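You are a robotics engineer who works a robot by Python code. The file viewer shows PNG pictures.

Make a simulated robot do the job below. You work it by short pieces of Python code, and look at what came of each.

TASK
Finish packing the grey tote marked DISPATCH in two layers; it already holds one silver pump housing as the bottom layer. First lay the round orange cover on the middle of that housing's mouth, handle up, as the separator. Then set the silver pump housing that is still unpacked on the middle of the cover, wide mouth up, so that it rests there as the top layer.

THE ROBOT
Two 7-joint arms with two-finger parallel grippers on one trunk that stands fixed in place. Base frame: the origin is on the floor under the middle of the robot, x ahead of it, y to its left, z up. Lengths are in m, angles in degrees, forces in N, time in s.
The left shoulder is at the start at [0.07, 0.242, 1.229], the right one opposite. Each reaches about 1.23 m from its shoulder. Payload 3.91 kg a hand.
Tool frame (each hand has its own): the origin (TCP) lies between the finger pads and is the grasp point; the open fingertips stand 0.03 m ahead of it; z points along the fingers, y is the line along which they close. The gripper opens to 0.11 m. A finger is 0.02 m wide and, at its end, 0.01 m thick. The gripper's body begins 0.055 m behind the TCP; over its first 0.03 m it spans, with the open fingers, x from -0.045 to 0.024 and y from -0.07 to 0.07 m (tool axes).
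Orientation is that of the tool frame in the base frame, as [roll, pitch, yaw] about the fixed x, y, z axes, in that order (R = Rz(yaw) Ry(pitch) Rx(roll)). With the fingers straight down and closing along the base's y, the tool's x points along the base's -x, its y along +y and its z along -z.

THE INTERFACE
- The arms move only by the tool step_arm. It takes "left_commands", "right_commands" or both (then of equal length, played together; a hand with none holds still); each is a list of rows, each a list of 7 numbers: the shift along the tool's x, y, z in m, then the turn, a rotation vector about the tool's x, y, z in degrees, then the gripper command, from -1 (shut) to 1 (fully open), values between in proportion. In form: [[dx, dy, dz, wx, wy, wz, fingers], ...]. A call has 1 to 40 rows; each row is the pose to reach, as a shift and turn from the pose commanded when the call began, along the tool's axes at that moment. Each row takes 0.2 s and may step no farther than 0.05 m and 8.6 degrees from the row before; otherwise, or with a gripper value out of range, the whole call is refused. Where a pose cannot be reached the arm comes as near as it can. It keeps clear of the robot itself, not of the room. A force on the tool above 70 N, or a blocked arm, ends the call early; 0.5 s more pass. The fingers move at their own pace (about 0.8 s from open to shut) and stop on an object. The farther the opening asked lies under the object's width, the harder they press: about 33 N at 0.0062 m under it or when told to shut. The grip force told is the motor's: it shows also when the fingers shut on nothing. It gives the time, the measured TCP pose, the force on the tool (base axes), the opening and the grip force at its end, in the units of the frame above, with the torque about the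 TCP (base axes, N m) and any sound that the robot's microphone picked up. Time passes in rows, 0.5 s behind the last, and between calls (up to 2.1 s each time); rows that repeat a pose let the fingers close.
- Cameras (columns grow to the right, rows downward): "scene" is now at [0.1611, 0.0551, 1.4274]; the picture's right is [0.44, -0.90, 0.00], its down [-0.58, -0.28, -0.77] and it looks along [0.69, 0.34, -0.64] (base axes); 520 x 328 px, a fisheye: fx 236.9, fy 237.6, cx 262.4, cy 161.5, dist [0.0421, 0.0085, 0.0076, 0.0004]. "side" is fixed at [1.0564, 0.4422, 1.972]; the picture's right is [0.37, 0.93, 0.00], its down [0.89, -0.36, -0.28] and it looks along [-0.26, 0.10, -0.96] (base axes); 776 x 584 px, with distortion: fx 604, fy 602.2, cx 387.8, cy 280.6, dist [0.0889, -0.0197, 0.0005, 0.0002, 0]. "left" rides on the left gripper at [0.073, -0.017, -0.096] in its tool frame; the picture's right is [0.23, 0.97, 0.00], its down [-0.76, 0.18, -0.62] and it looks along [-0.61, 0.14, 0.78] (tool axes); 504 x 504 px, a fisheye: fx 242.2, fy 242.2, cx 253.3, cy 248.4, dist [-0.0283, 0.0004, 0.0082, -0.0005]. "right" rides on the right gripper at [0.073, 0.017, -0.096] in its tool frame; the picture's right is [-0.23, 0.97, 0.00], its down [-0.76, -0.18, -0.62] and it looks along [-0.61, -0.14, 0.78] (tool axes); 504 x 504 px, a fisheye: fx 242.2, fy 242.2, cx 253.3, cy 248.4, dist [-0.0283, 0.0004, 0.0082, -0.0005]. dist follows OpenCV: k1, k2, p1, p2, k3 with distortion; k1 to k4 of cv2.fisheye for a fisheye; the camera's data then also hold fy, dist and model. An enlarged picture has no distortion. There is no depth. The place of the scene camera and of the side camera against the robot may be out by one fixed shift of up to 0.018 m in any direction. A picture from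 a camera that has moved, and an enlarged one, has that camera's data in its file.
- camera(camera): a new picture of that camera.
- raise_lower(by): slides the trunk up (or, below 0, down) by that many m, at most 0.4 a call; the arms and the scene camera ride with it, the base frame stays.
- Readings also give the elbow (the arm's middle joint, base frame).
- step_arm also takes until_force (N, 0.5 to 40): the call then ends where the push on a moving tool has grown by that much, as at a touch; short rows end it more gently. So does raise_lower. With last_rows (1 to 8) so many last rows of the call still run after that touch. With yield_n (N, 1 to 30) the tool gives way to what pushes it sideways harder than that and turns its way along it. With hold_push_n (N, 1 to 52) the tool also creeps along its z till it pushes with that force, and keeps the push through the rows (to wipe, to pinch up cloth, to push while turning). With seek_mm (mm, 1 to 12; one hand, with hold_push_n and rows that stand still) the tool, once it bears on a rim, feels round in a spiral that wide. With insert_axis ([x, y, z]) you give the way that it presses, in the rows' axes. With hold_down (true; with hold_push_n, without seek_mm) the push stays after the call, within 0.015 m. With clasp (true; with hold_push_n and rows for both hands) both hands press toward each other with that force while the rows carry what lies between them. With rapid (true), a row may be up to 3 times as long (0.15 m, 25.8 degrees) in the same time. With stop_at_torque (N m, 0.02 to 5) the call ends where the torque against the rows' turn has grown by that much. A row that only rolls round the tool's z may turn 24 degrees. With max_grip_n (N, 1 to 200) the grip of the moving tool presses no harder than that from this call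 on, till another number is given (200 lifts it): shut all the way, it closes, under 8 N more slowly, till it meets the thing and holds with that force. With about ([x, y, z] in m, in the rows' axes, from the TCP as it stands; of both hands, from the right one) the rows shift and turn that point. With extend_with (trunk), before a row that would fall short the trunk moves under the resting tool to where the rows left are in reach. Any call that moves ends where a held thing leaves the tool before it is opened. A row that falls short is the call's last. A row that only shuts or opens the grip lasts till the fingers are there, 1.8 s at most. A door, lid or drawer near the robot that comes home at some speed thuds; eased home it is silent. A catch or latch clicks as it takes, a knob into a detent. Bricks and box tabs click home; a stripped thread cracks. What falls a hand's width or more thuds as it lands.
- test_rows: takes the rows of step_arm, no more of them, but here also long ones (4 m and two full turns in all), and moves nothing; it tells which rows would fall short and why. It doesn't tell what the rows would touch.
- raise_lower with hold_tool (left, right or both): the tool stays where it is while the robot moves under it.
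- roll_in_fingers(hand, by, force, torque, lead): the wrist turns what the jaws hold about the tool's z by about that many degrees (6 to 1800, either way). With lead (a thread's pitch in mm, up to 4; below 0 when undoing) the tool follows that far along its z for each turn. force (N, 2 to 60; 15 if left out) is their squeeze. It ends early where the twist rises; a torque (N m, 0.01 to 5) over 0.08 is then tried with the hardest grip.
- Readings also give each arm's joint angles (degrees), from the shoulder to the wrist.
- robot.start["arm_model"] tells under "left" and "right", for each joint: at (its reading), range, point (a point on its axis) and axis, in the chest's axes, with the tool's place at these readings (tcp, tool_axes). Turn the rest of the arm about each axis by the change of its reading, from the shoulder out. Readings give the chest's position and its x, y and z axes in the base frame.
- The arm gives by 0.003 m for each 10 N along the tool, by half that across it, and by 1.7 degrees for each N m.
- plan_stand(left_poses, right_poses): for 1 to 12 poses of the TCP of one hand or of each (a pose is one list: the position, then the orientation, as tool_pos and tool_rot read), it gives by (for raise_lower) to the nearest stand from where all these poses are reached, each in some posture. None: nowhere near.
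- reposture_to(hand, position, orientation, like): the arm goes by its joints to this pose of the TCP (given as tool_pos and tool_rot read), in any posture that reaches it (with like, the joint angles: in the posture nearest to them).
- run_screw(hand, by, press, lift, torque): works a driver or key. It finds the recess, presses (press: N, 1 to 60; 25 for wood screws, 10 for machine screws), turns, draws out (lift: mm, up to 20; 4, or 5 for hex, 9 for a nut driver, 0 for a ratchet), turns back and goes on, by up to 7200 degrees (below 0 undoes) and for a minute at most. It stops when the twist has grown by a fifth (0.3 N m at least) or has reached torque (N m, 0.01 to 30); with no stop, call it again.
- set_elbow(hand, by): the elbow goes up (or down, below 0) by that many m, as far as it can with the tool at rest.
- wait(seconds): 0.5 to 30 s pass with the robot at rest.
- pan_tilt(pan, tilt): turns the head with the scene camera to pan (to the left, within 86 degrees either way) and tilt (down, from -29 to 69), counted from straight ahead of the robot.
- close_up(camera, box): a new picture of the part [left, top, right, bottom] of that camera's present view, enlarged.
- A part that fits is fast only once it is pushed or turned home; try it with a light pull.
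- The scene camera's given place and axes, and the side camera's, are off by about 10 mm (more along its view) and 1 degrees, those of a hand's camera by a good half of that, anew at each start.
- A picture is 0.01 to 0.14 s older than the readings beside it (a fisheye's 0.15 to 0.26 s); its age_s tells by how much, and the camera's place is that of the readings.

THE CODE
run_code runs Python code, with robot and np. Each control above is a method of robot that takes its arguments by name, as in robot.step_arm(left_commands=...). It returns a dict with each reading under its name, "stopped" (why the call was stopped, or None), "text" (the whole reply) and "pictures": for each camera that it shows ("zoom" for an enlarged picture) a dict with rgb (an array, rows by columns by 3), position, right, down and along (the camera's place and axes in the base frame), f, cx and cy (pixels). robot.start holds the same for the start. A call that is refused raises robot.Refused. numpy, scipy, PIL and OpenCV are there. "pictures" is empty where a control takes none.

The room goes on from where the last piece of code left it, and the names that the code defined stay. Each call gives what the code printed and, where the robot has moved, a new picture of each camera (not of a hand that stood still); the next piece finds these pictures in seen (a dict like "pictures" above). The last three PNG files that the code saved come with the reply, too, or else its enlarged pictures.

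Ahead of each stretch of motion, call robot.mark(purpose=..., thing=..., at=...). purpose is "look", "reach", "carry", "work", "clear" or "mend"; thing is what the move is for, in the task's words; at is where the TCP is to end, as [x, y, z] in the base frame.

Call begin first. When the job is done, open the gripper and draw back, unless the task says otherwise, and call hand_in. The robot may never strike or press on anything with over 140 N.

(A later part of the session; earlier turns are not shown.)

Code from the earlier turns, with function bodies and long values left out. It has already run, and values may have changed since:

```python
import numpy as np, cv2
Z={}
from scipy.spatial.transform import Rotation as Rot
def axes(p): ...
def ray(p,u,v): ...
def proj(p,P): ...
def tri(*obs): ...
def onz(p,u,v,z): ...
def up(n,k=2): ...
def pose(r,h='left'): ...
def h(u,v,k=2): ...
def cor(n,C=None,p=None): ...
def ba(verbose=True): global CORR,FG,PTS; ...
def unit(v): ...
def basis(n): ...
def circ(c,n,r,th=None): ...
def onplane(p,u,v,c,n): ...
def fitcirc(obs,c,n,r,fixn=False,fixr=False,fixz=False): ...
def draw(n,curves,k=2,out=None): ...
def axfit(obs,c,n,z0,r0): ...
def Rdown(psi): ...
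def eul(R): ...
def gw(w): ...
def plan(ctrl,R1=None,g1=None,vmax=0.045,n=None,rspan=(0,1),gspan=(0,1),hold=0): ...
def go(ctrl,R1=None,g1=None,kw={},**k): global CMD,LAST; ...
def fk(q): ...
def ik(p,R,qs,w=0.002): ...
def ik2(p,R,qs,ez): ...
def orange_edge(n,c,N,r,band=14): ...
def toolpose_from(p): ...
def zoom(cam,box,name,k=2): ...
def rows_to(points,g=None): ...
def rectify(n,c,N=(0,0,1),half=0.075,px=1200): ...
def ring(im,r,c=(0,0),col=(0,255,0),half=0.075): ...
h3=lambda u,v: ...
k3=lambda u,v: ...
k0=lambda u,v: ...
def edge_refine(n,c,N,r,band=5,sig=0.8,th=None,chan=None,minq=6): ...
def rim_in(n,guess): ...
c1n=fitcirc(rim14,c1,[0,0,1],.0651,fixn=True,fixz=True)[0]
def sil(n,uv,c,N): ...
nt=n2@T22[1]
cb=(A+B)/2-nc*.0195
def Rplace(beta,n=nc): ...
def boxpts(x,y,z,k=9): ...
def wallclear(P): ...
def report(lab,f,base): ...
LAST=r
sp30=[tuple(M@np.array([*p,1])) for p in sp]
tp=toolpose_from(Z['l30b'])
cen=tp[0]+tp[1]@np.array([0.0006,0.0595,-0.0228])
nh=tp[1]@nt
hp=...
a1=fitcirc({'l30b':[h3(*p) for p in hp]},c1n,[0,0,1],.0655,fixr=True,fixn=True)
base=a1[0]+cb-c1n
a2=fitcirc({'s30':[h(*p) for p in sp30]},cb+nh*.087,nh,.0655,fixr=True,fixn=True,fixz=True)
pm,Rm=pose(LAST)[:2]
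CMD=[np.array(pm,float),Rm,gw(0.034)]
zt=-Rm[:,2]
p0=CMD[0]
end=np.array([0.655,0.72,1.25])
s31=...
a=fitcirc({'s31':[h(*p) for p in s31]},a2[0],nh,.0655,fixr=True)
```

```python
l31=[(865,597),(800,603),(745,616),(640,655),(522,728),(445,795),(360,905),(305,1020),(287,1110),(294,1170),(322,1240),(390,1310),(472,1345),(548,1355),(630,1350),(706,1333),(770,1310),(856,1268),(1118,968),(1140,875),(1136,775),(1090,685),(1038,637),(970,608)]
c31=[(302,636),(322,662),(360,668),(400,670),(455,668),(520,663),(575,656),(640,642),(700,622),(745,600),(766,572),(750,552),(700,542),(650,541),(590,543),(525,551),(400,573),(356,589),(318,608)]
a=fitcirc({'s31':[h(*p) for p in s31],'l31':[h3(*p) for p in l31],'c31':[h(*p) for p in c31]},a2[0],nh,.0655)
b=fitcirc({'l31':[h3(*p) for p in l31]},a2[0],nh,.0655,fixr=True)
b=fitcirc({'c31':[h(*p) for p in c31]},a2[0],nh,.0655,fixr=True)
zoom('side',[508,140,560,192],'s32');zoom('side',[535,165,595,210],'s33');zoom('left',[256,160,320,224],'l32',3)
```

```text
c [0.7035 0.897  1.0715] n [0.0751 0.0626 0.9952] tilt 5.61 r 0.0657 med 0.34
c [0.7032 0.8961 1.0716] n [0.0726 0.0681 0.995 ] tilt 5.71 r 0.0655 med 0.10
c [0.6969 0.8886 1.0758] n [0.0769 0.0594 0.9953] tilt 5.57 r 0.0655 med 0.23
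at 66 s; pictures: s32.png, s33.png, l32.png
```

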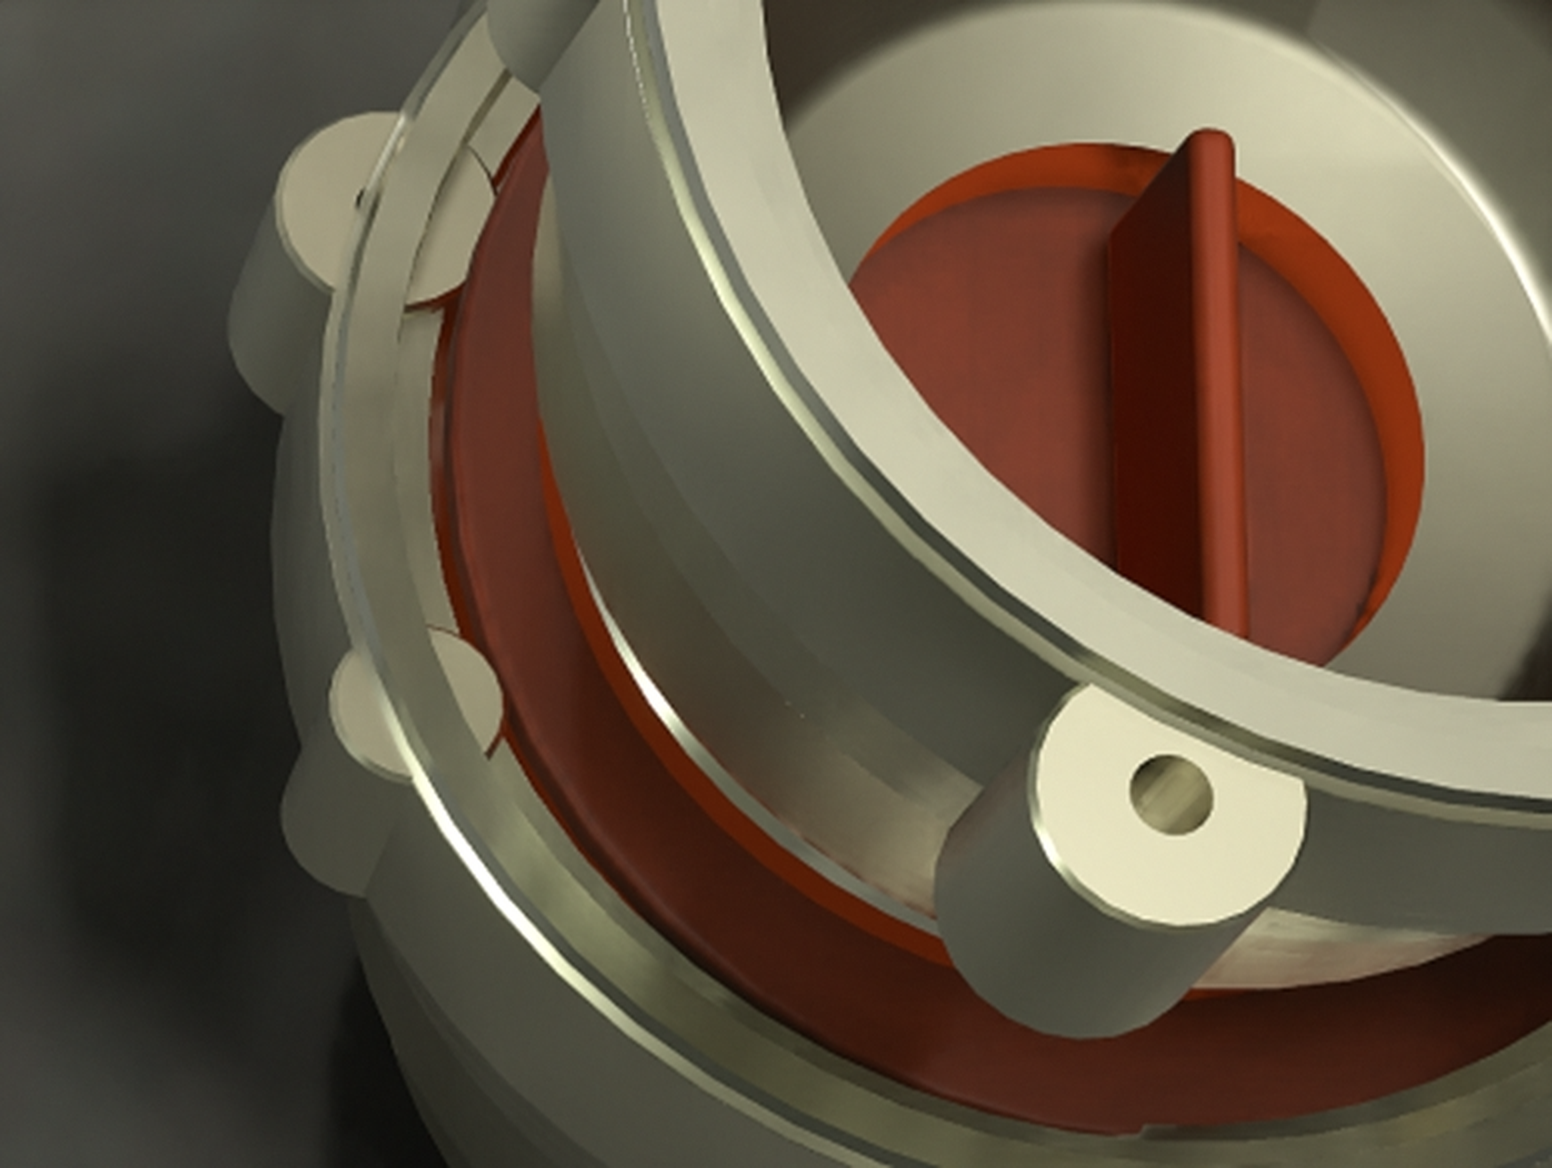

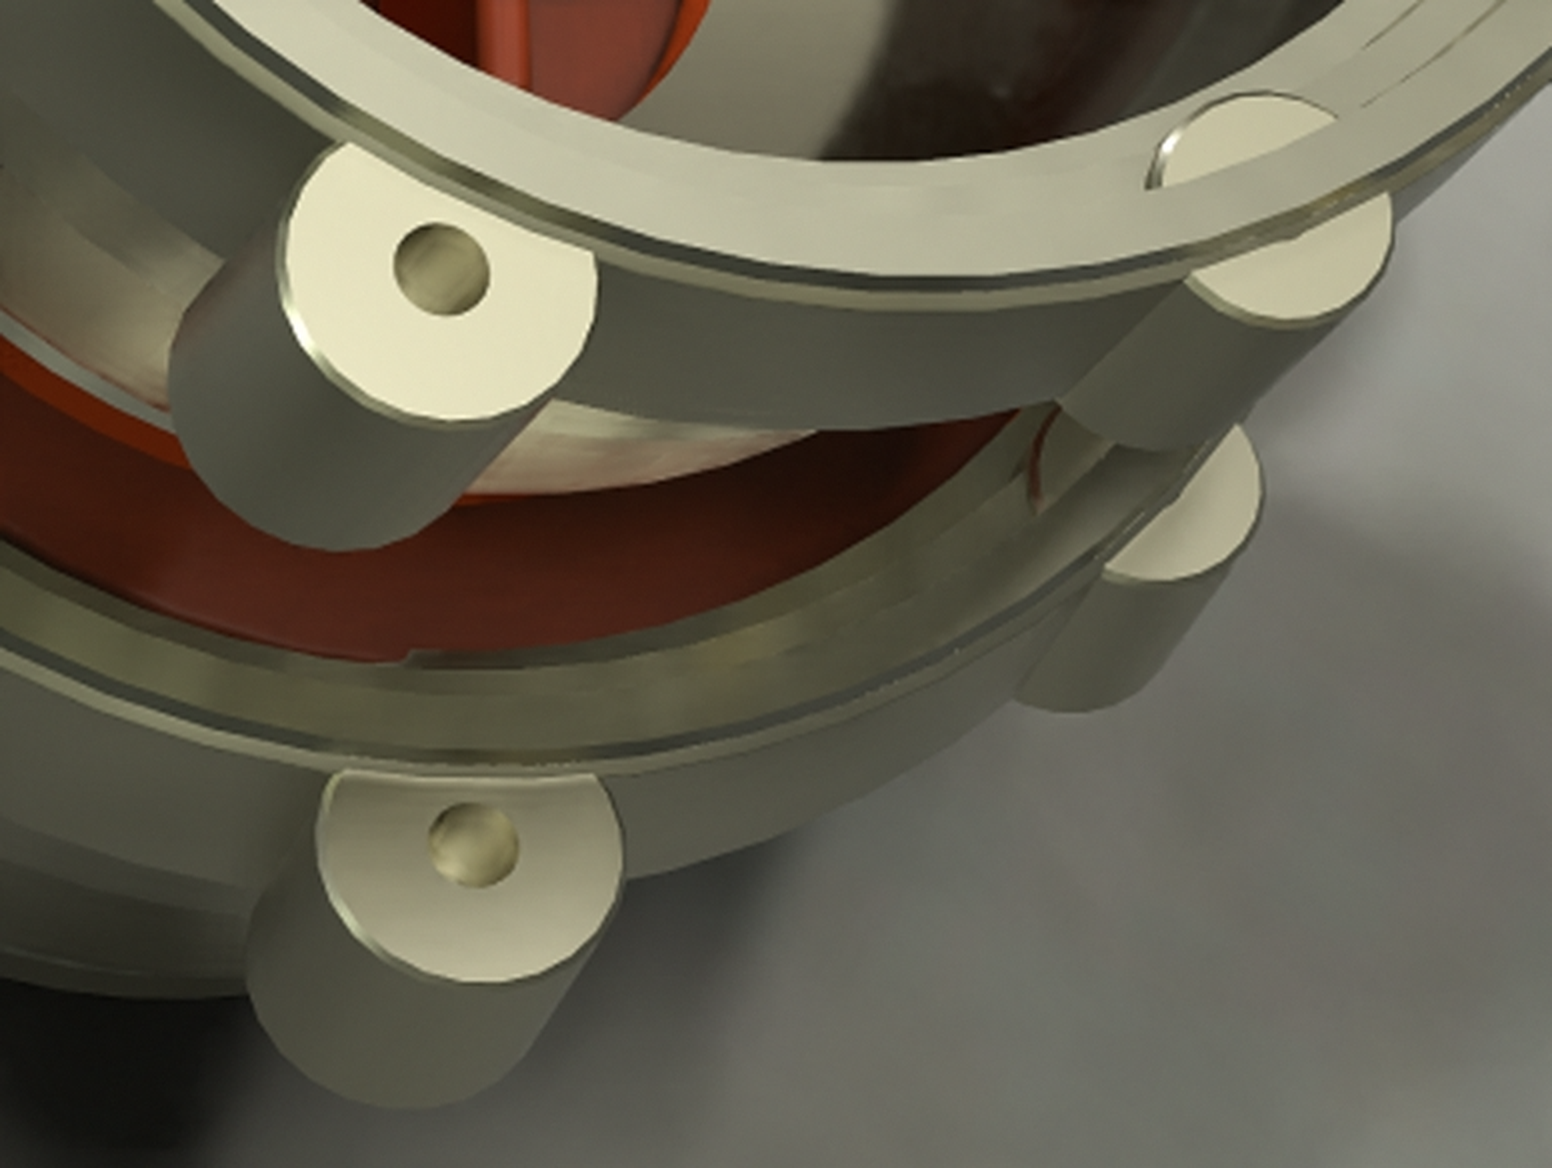

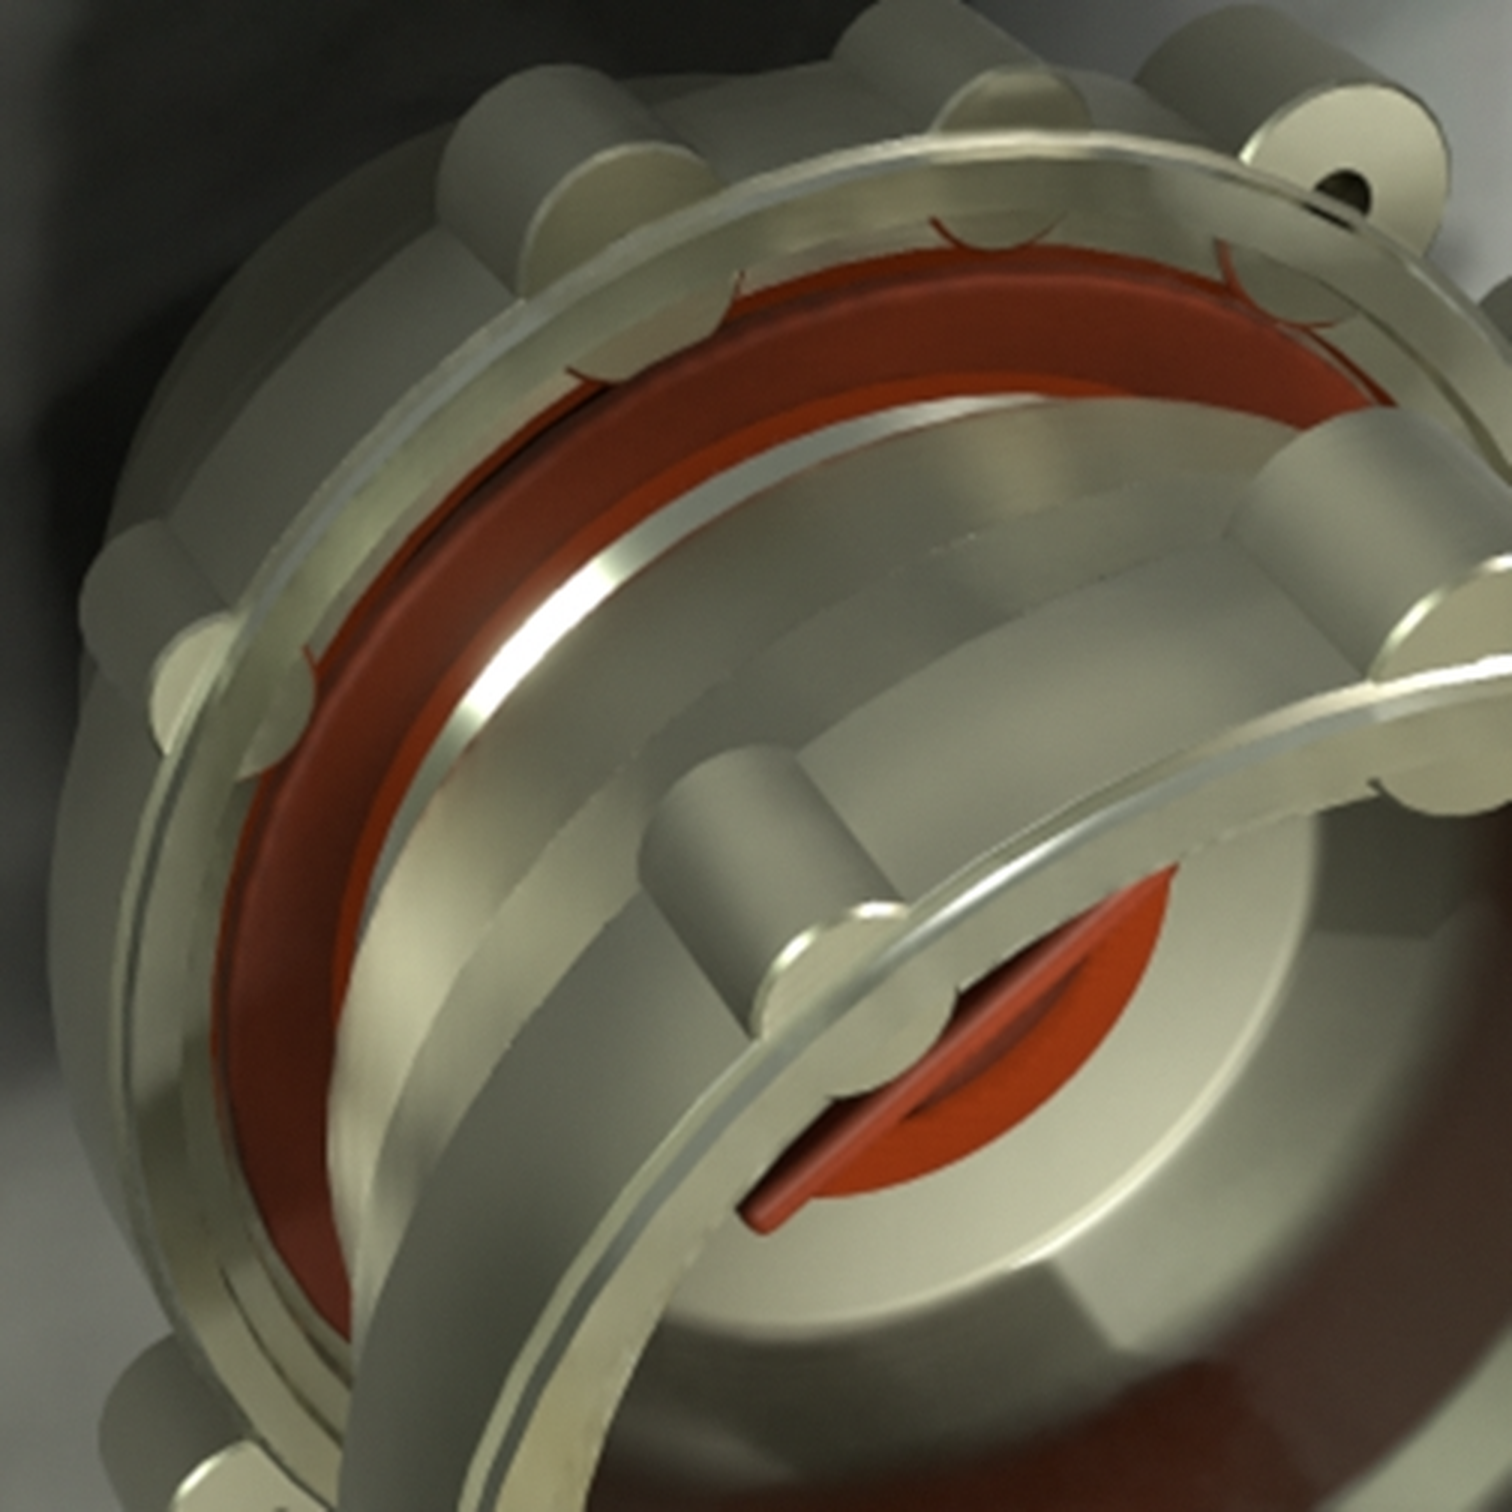

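```python
r=robot.wait(seconds=8);print([l for l in r['text'].split('\n') if 'sound' in l.lower() or 'clock' in l])
zoom('side',[500,95,625,220],'s34')
g=lambda n:cv2.cvtColor(Z[n]['rgb'],cv2.COLOR_RGB2GRAY)
P=np.array([h(*p) for p in [(1050,134),(683,748),(1195,70),(1115,178),(693,956),(990,740)]],np.float32)[:,None]
for n0 in ('s30','s31'):
    Q,st,_=cv2.calcOpticalFlowPyrLK(g(n0),g('s34'),P,None,winSize=(25,25),maxLevel=0)
    print(n0,((Q-P)[:,0]/3.6).round(2),'mm')
```

```text
['clock: 74.1']
s30 [[ 0.   -0.  ]
 [-4.32 -3.65]
 [ 0.01 -0.01]
 [-0.01  0.01]
 [-0.   -0.  ]
 [-0.01  0.01]] mm
s31 [[ 0.   -0.  ]
 [ 0.   -0.  ]
 [ 0.   -0.  ]
 [ 0.   -0.  ]
 [-0.   -0.  ]
 [-0.    0.01]] mm
at 74 s; pictures: scene, side, s34.png
```

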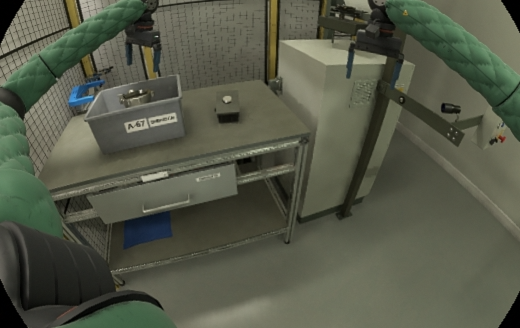

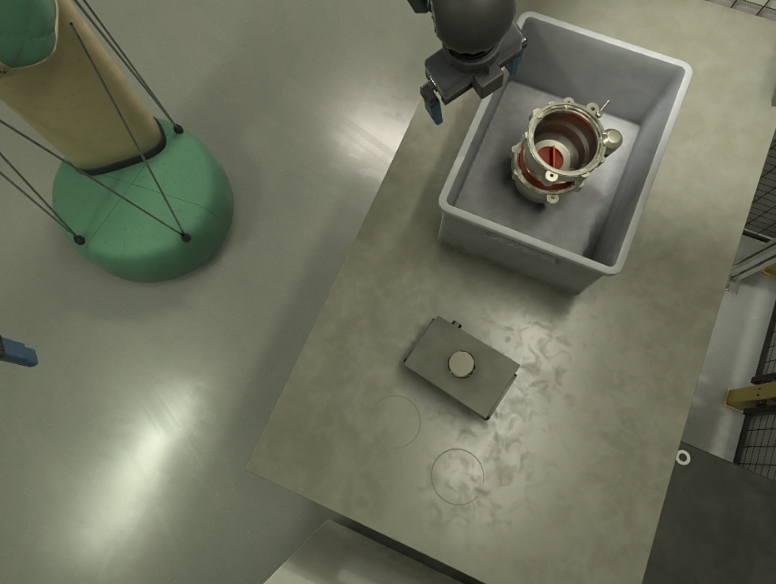

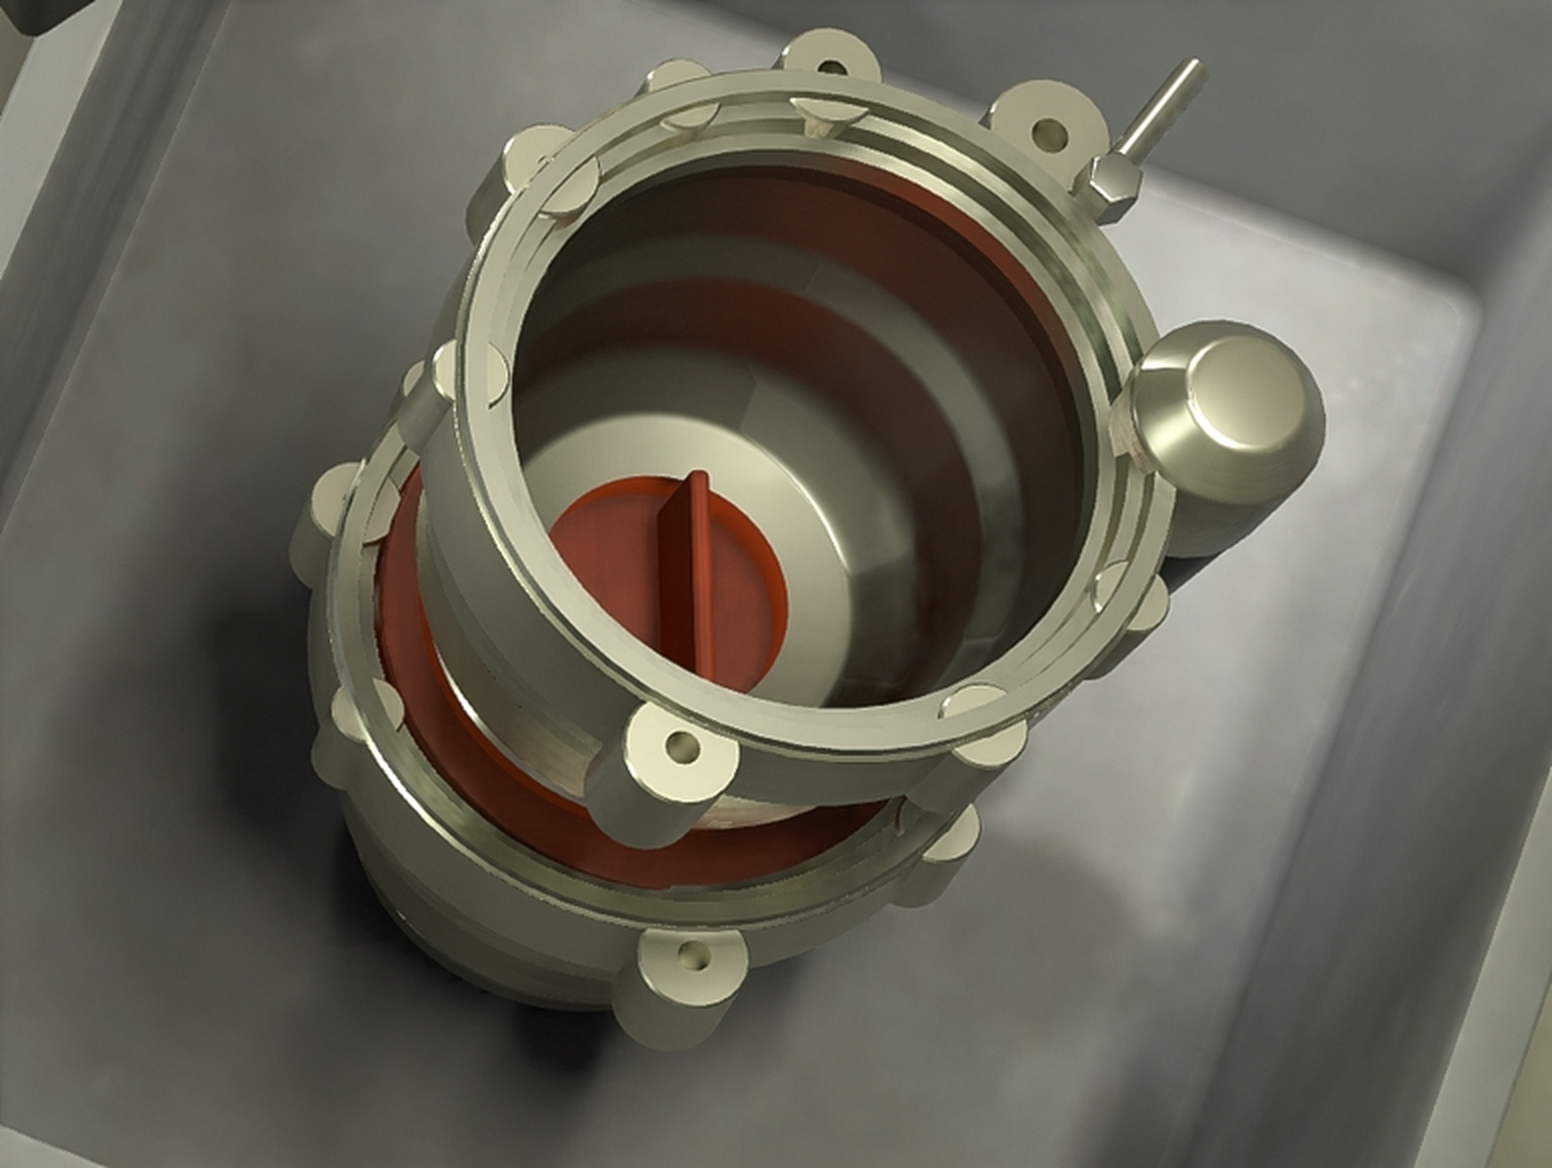

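Request:
hand_in()

```text
Handed in.
```

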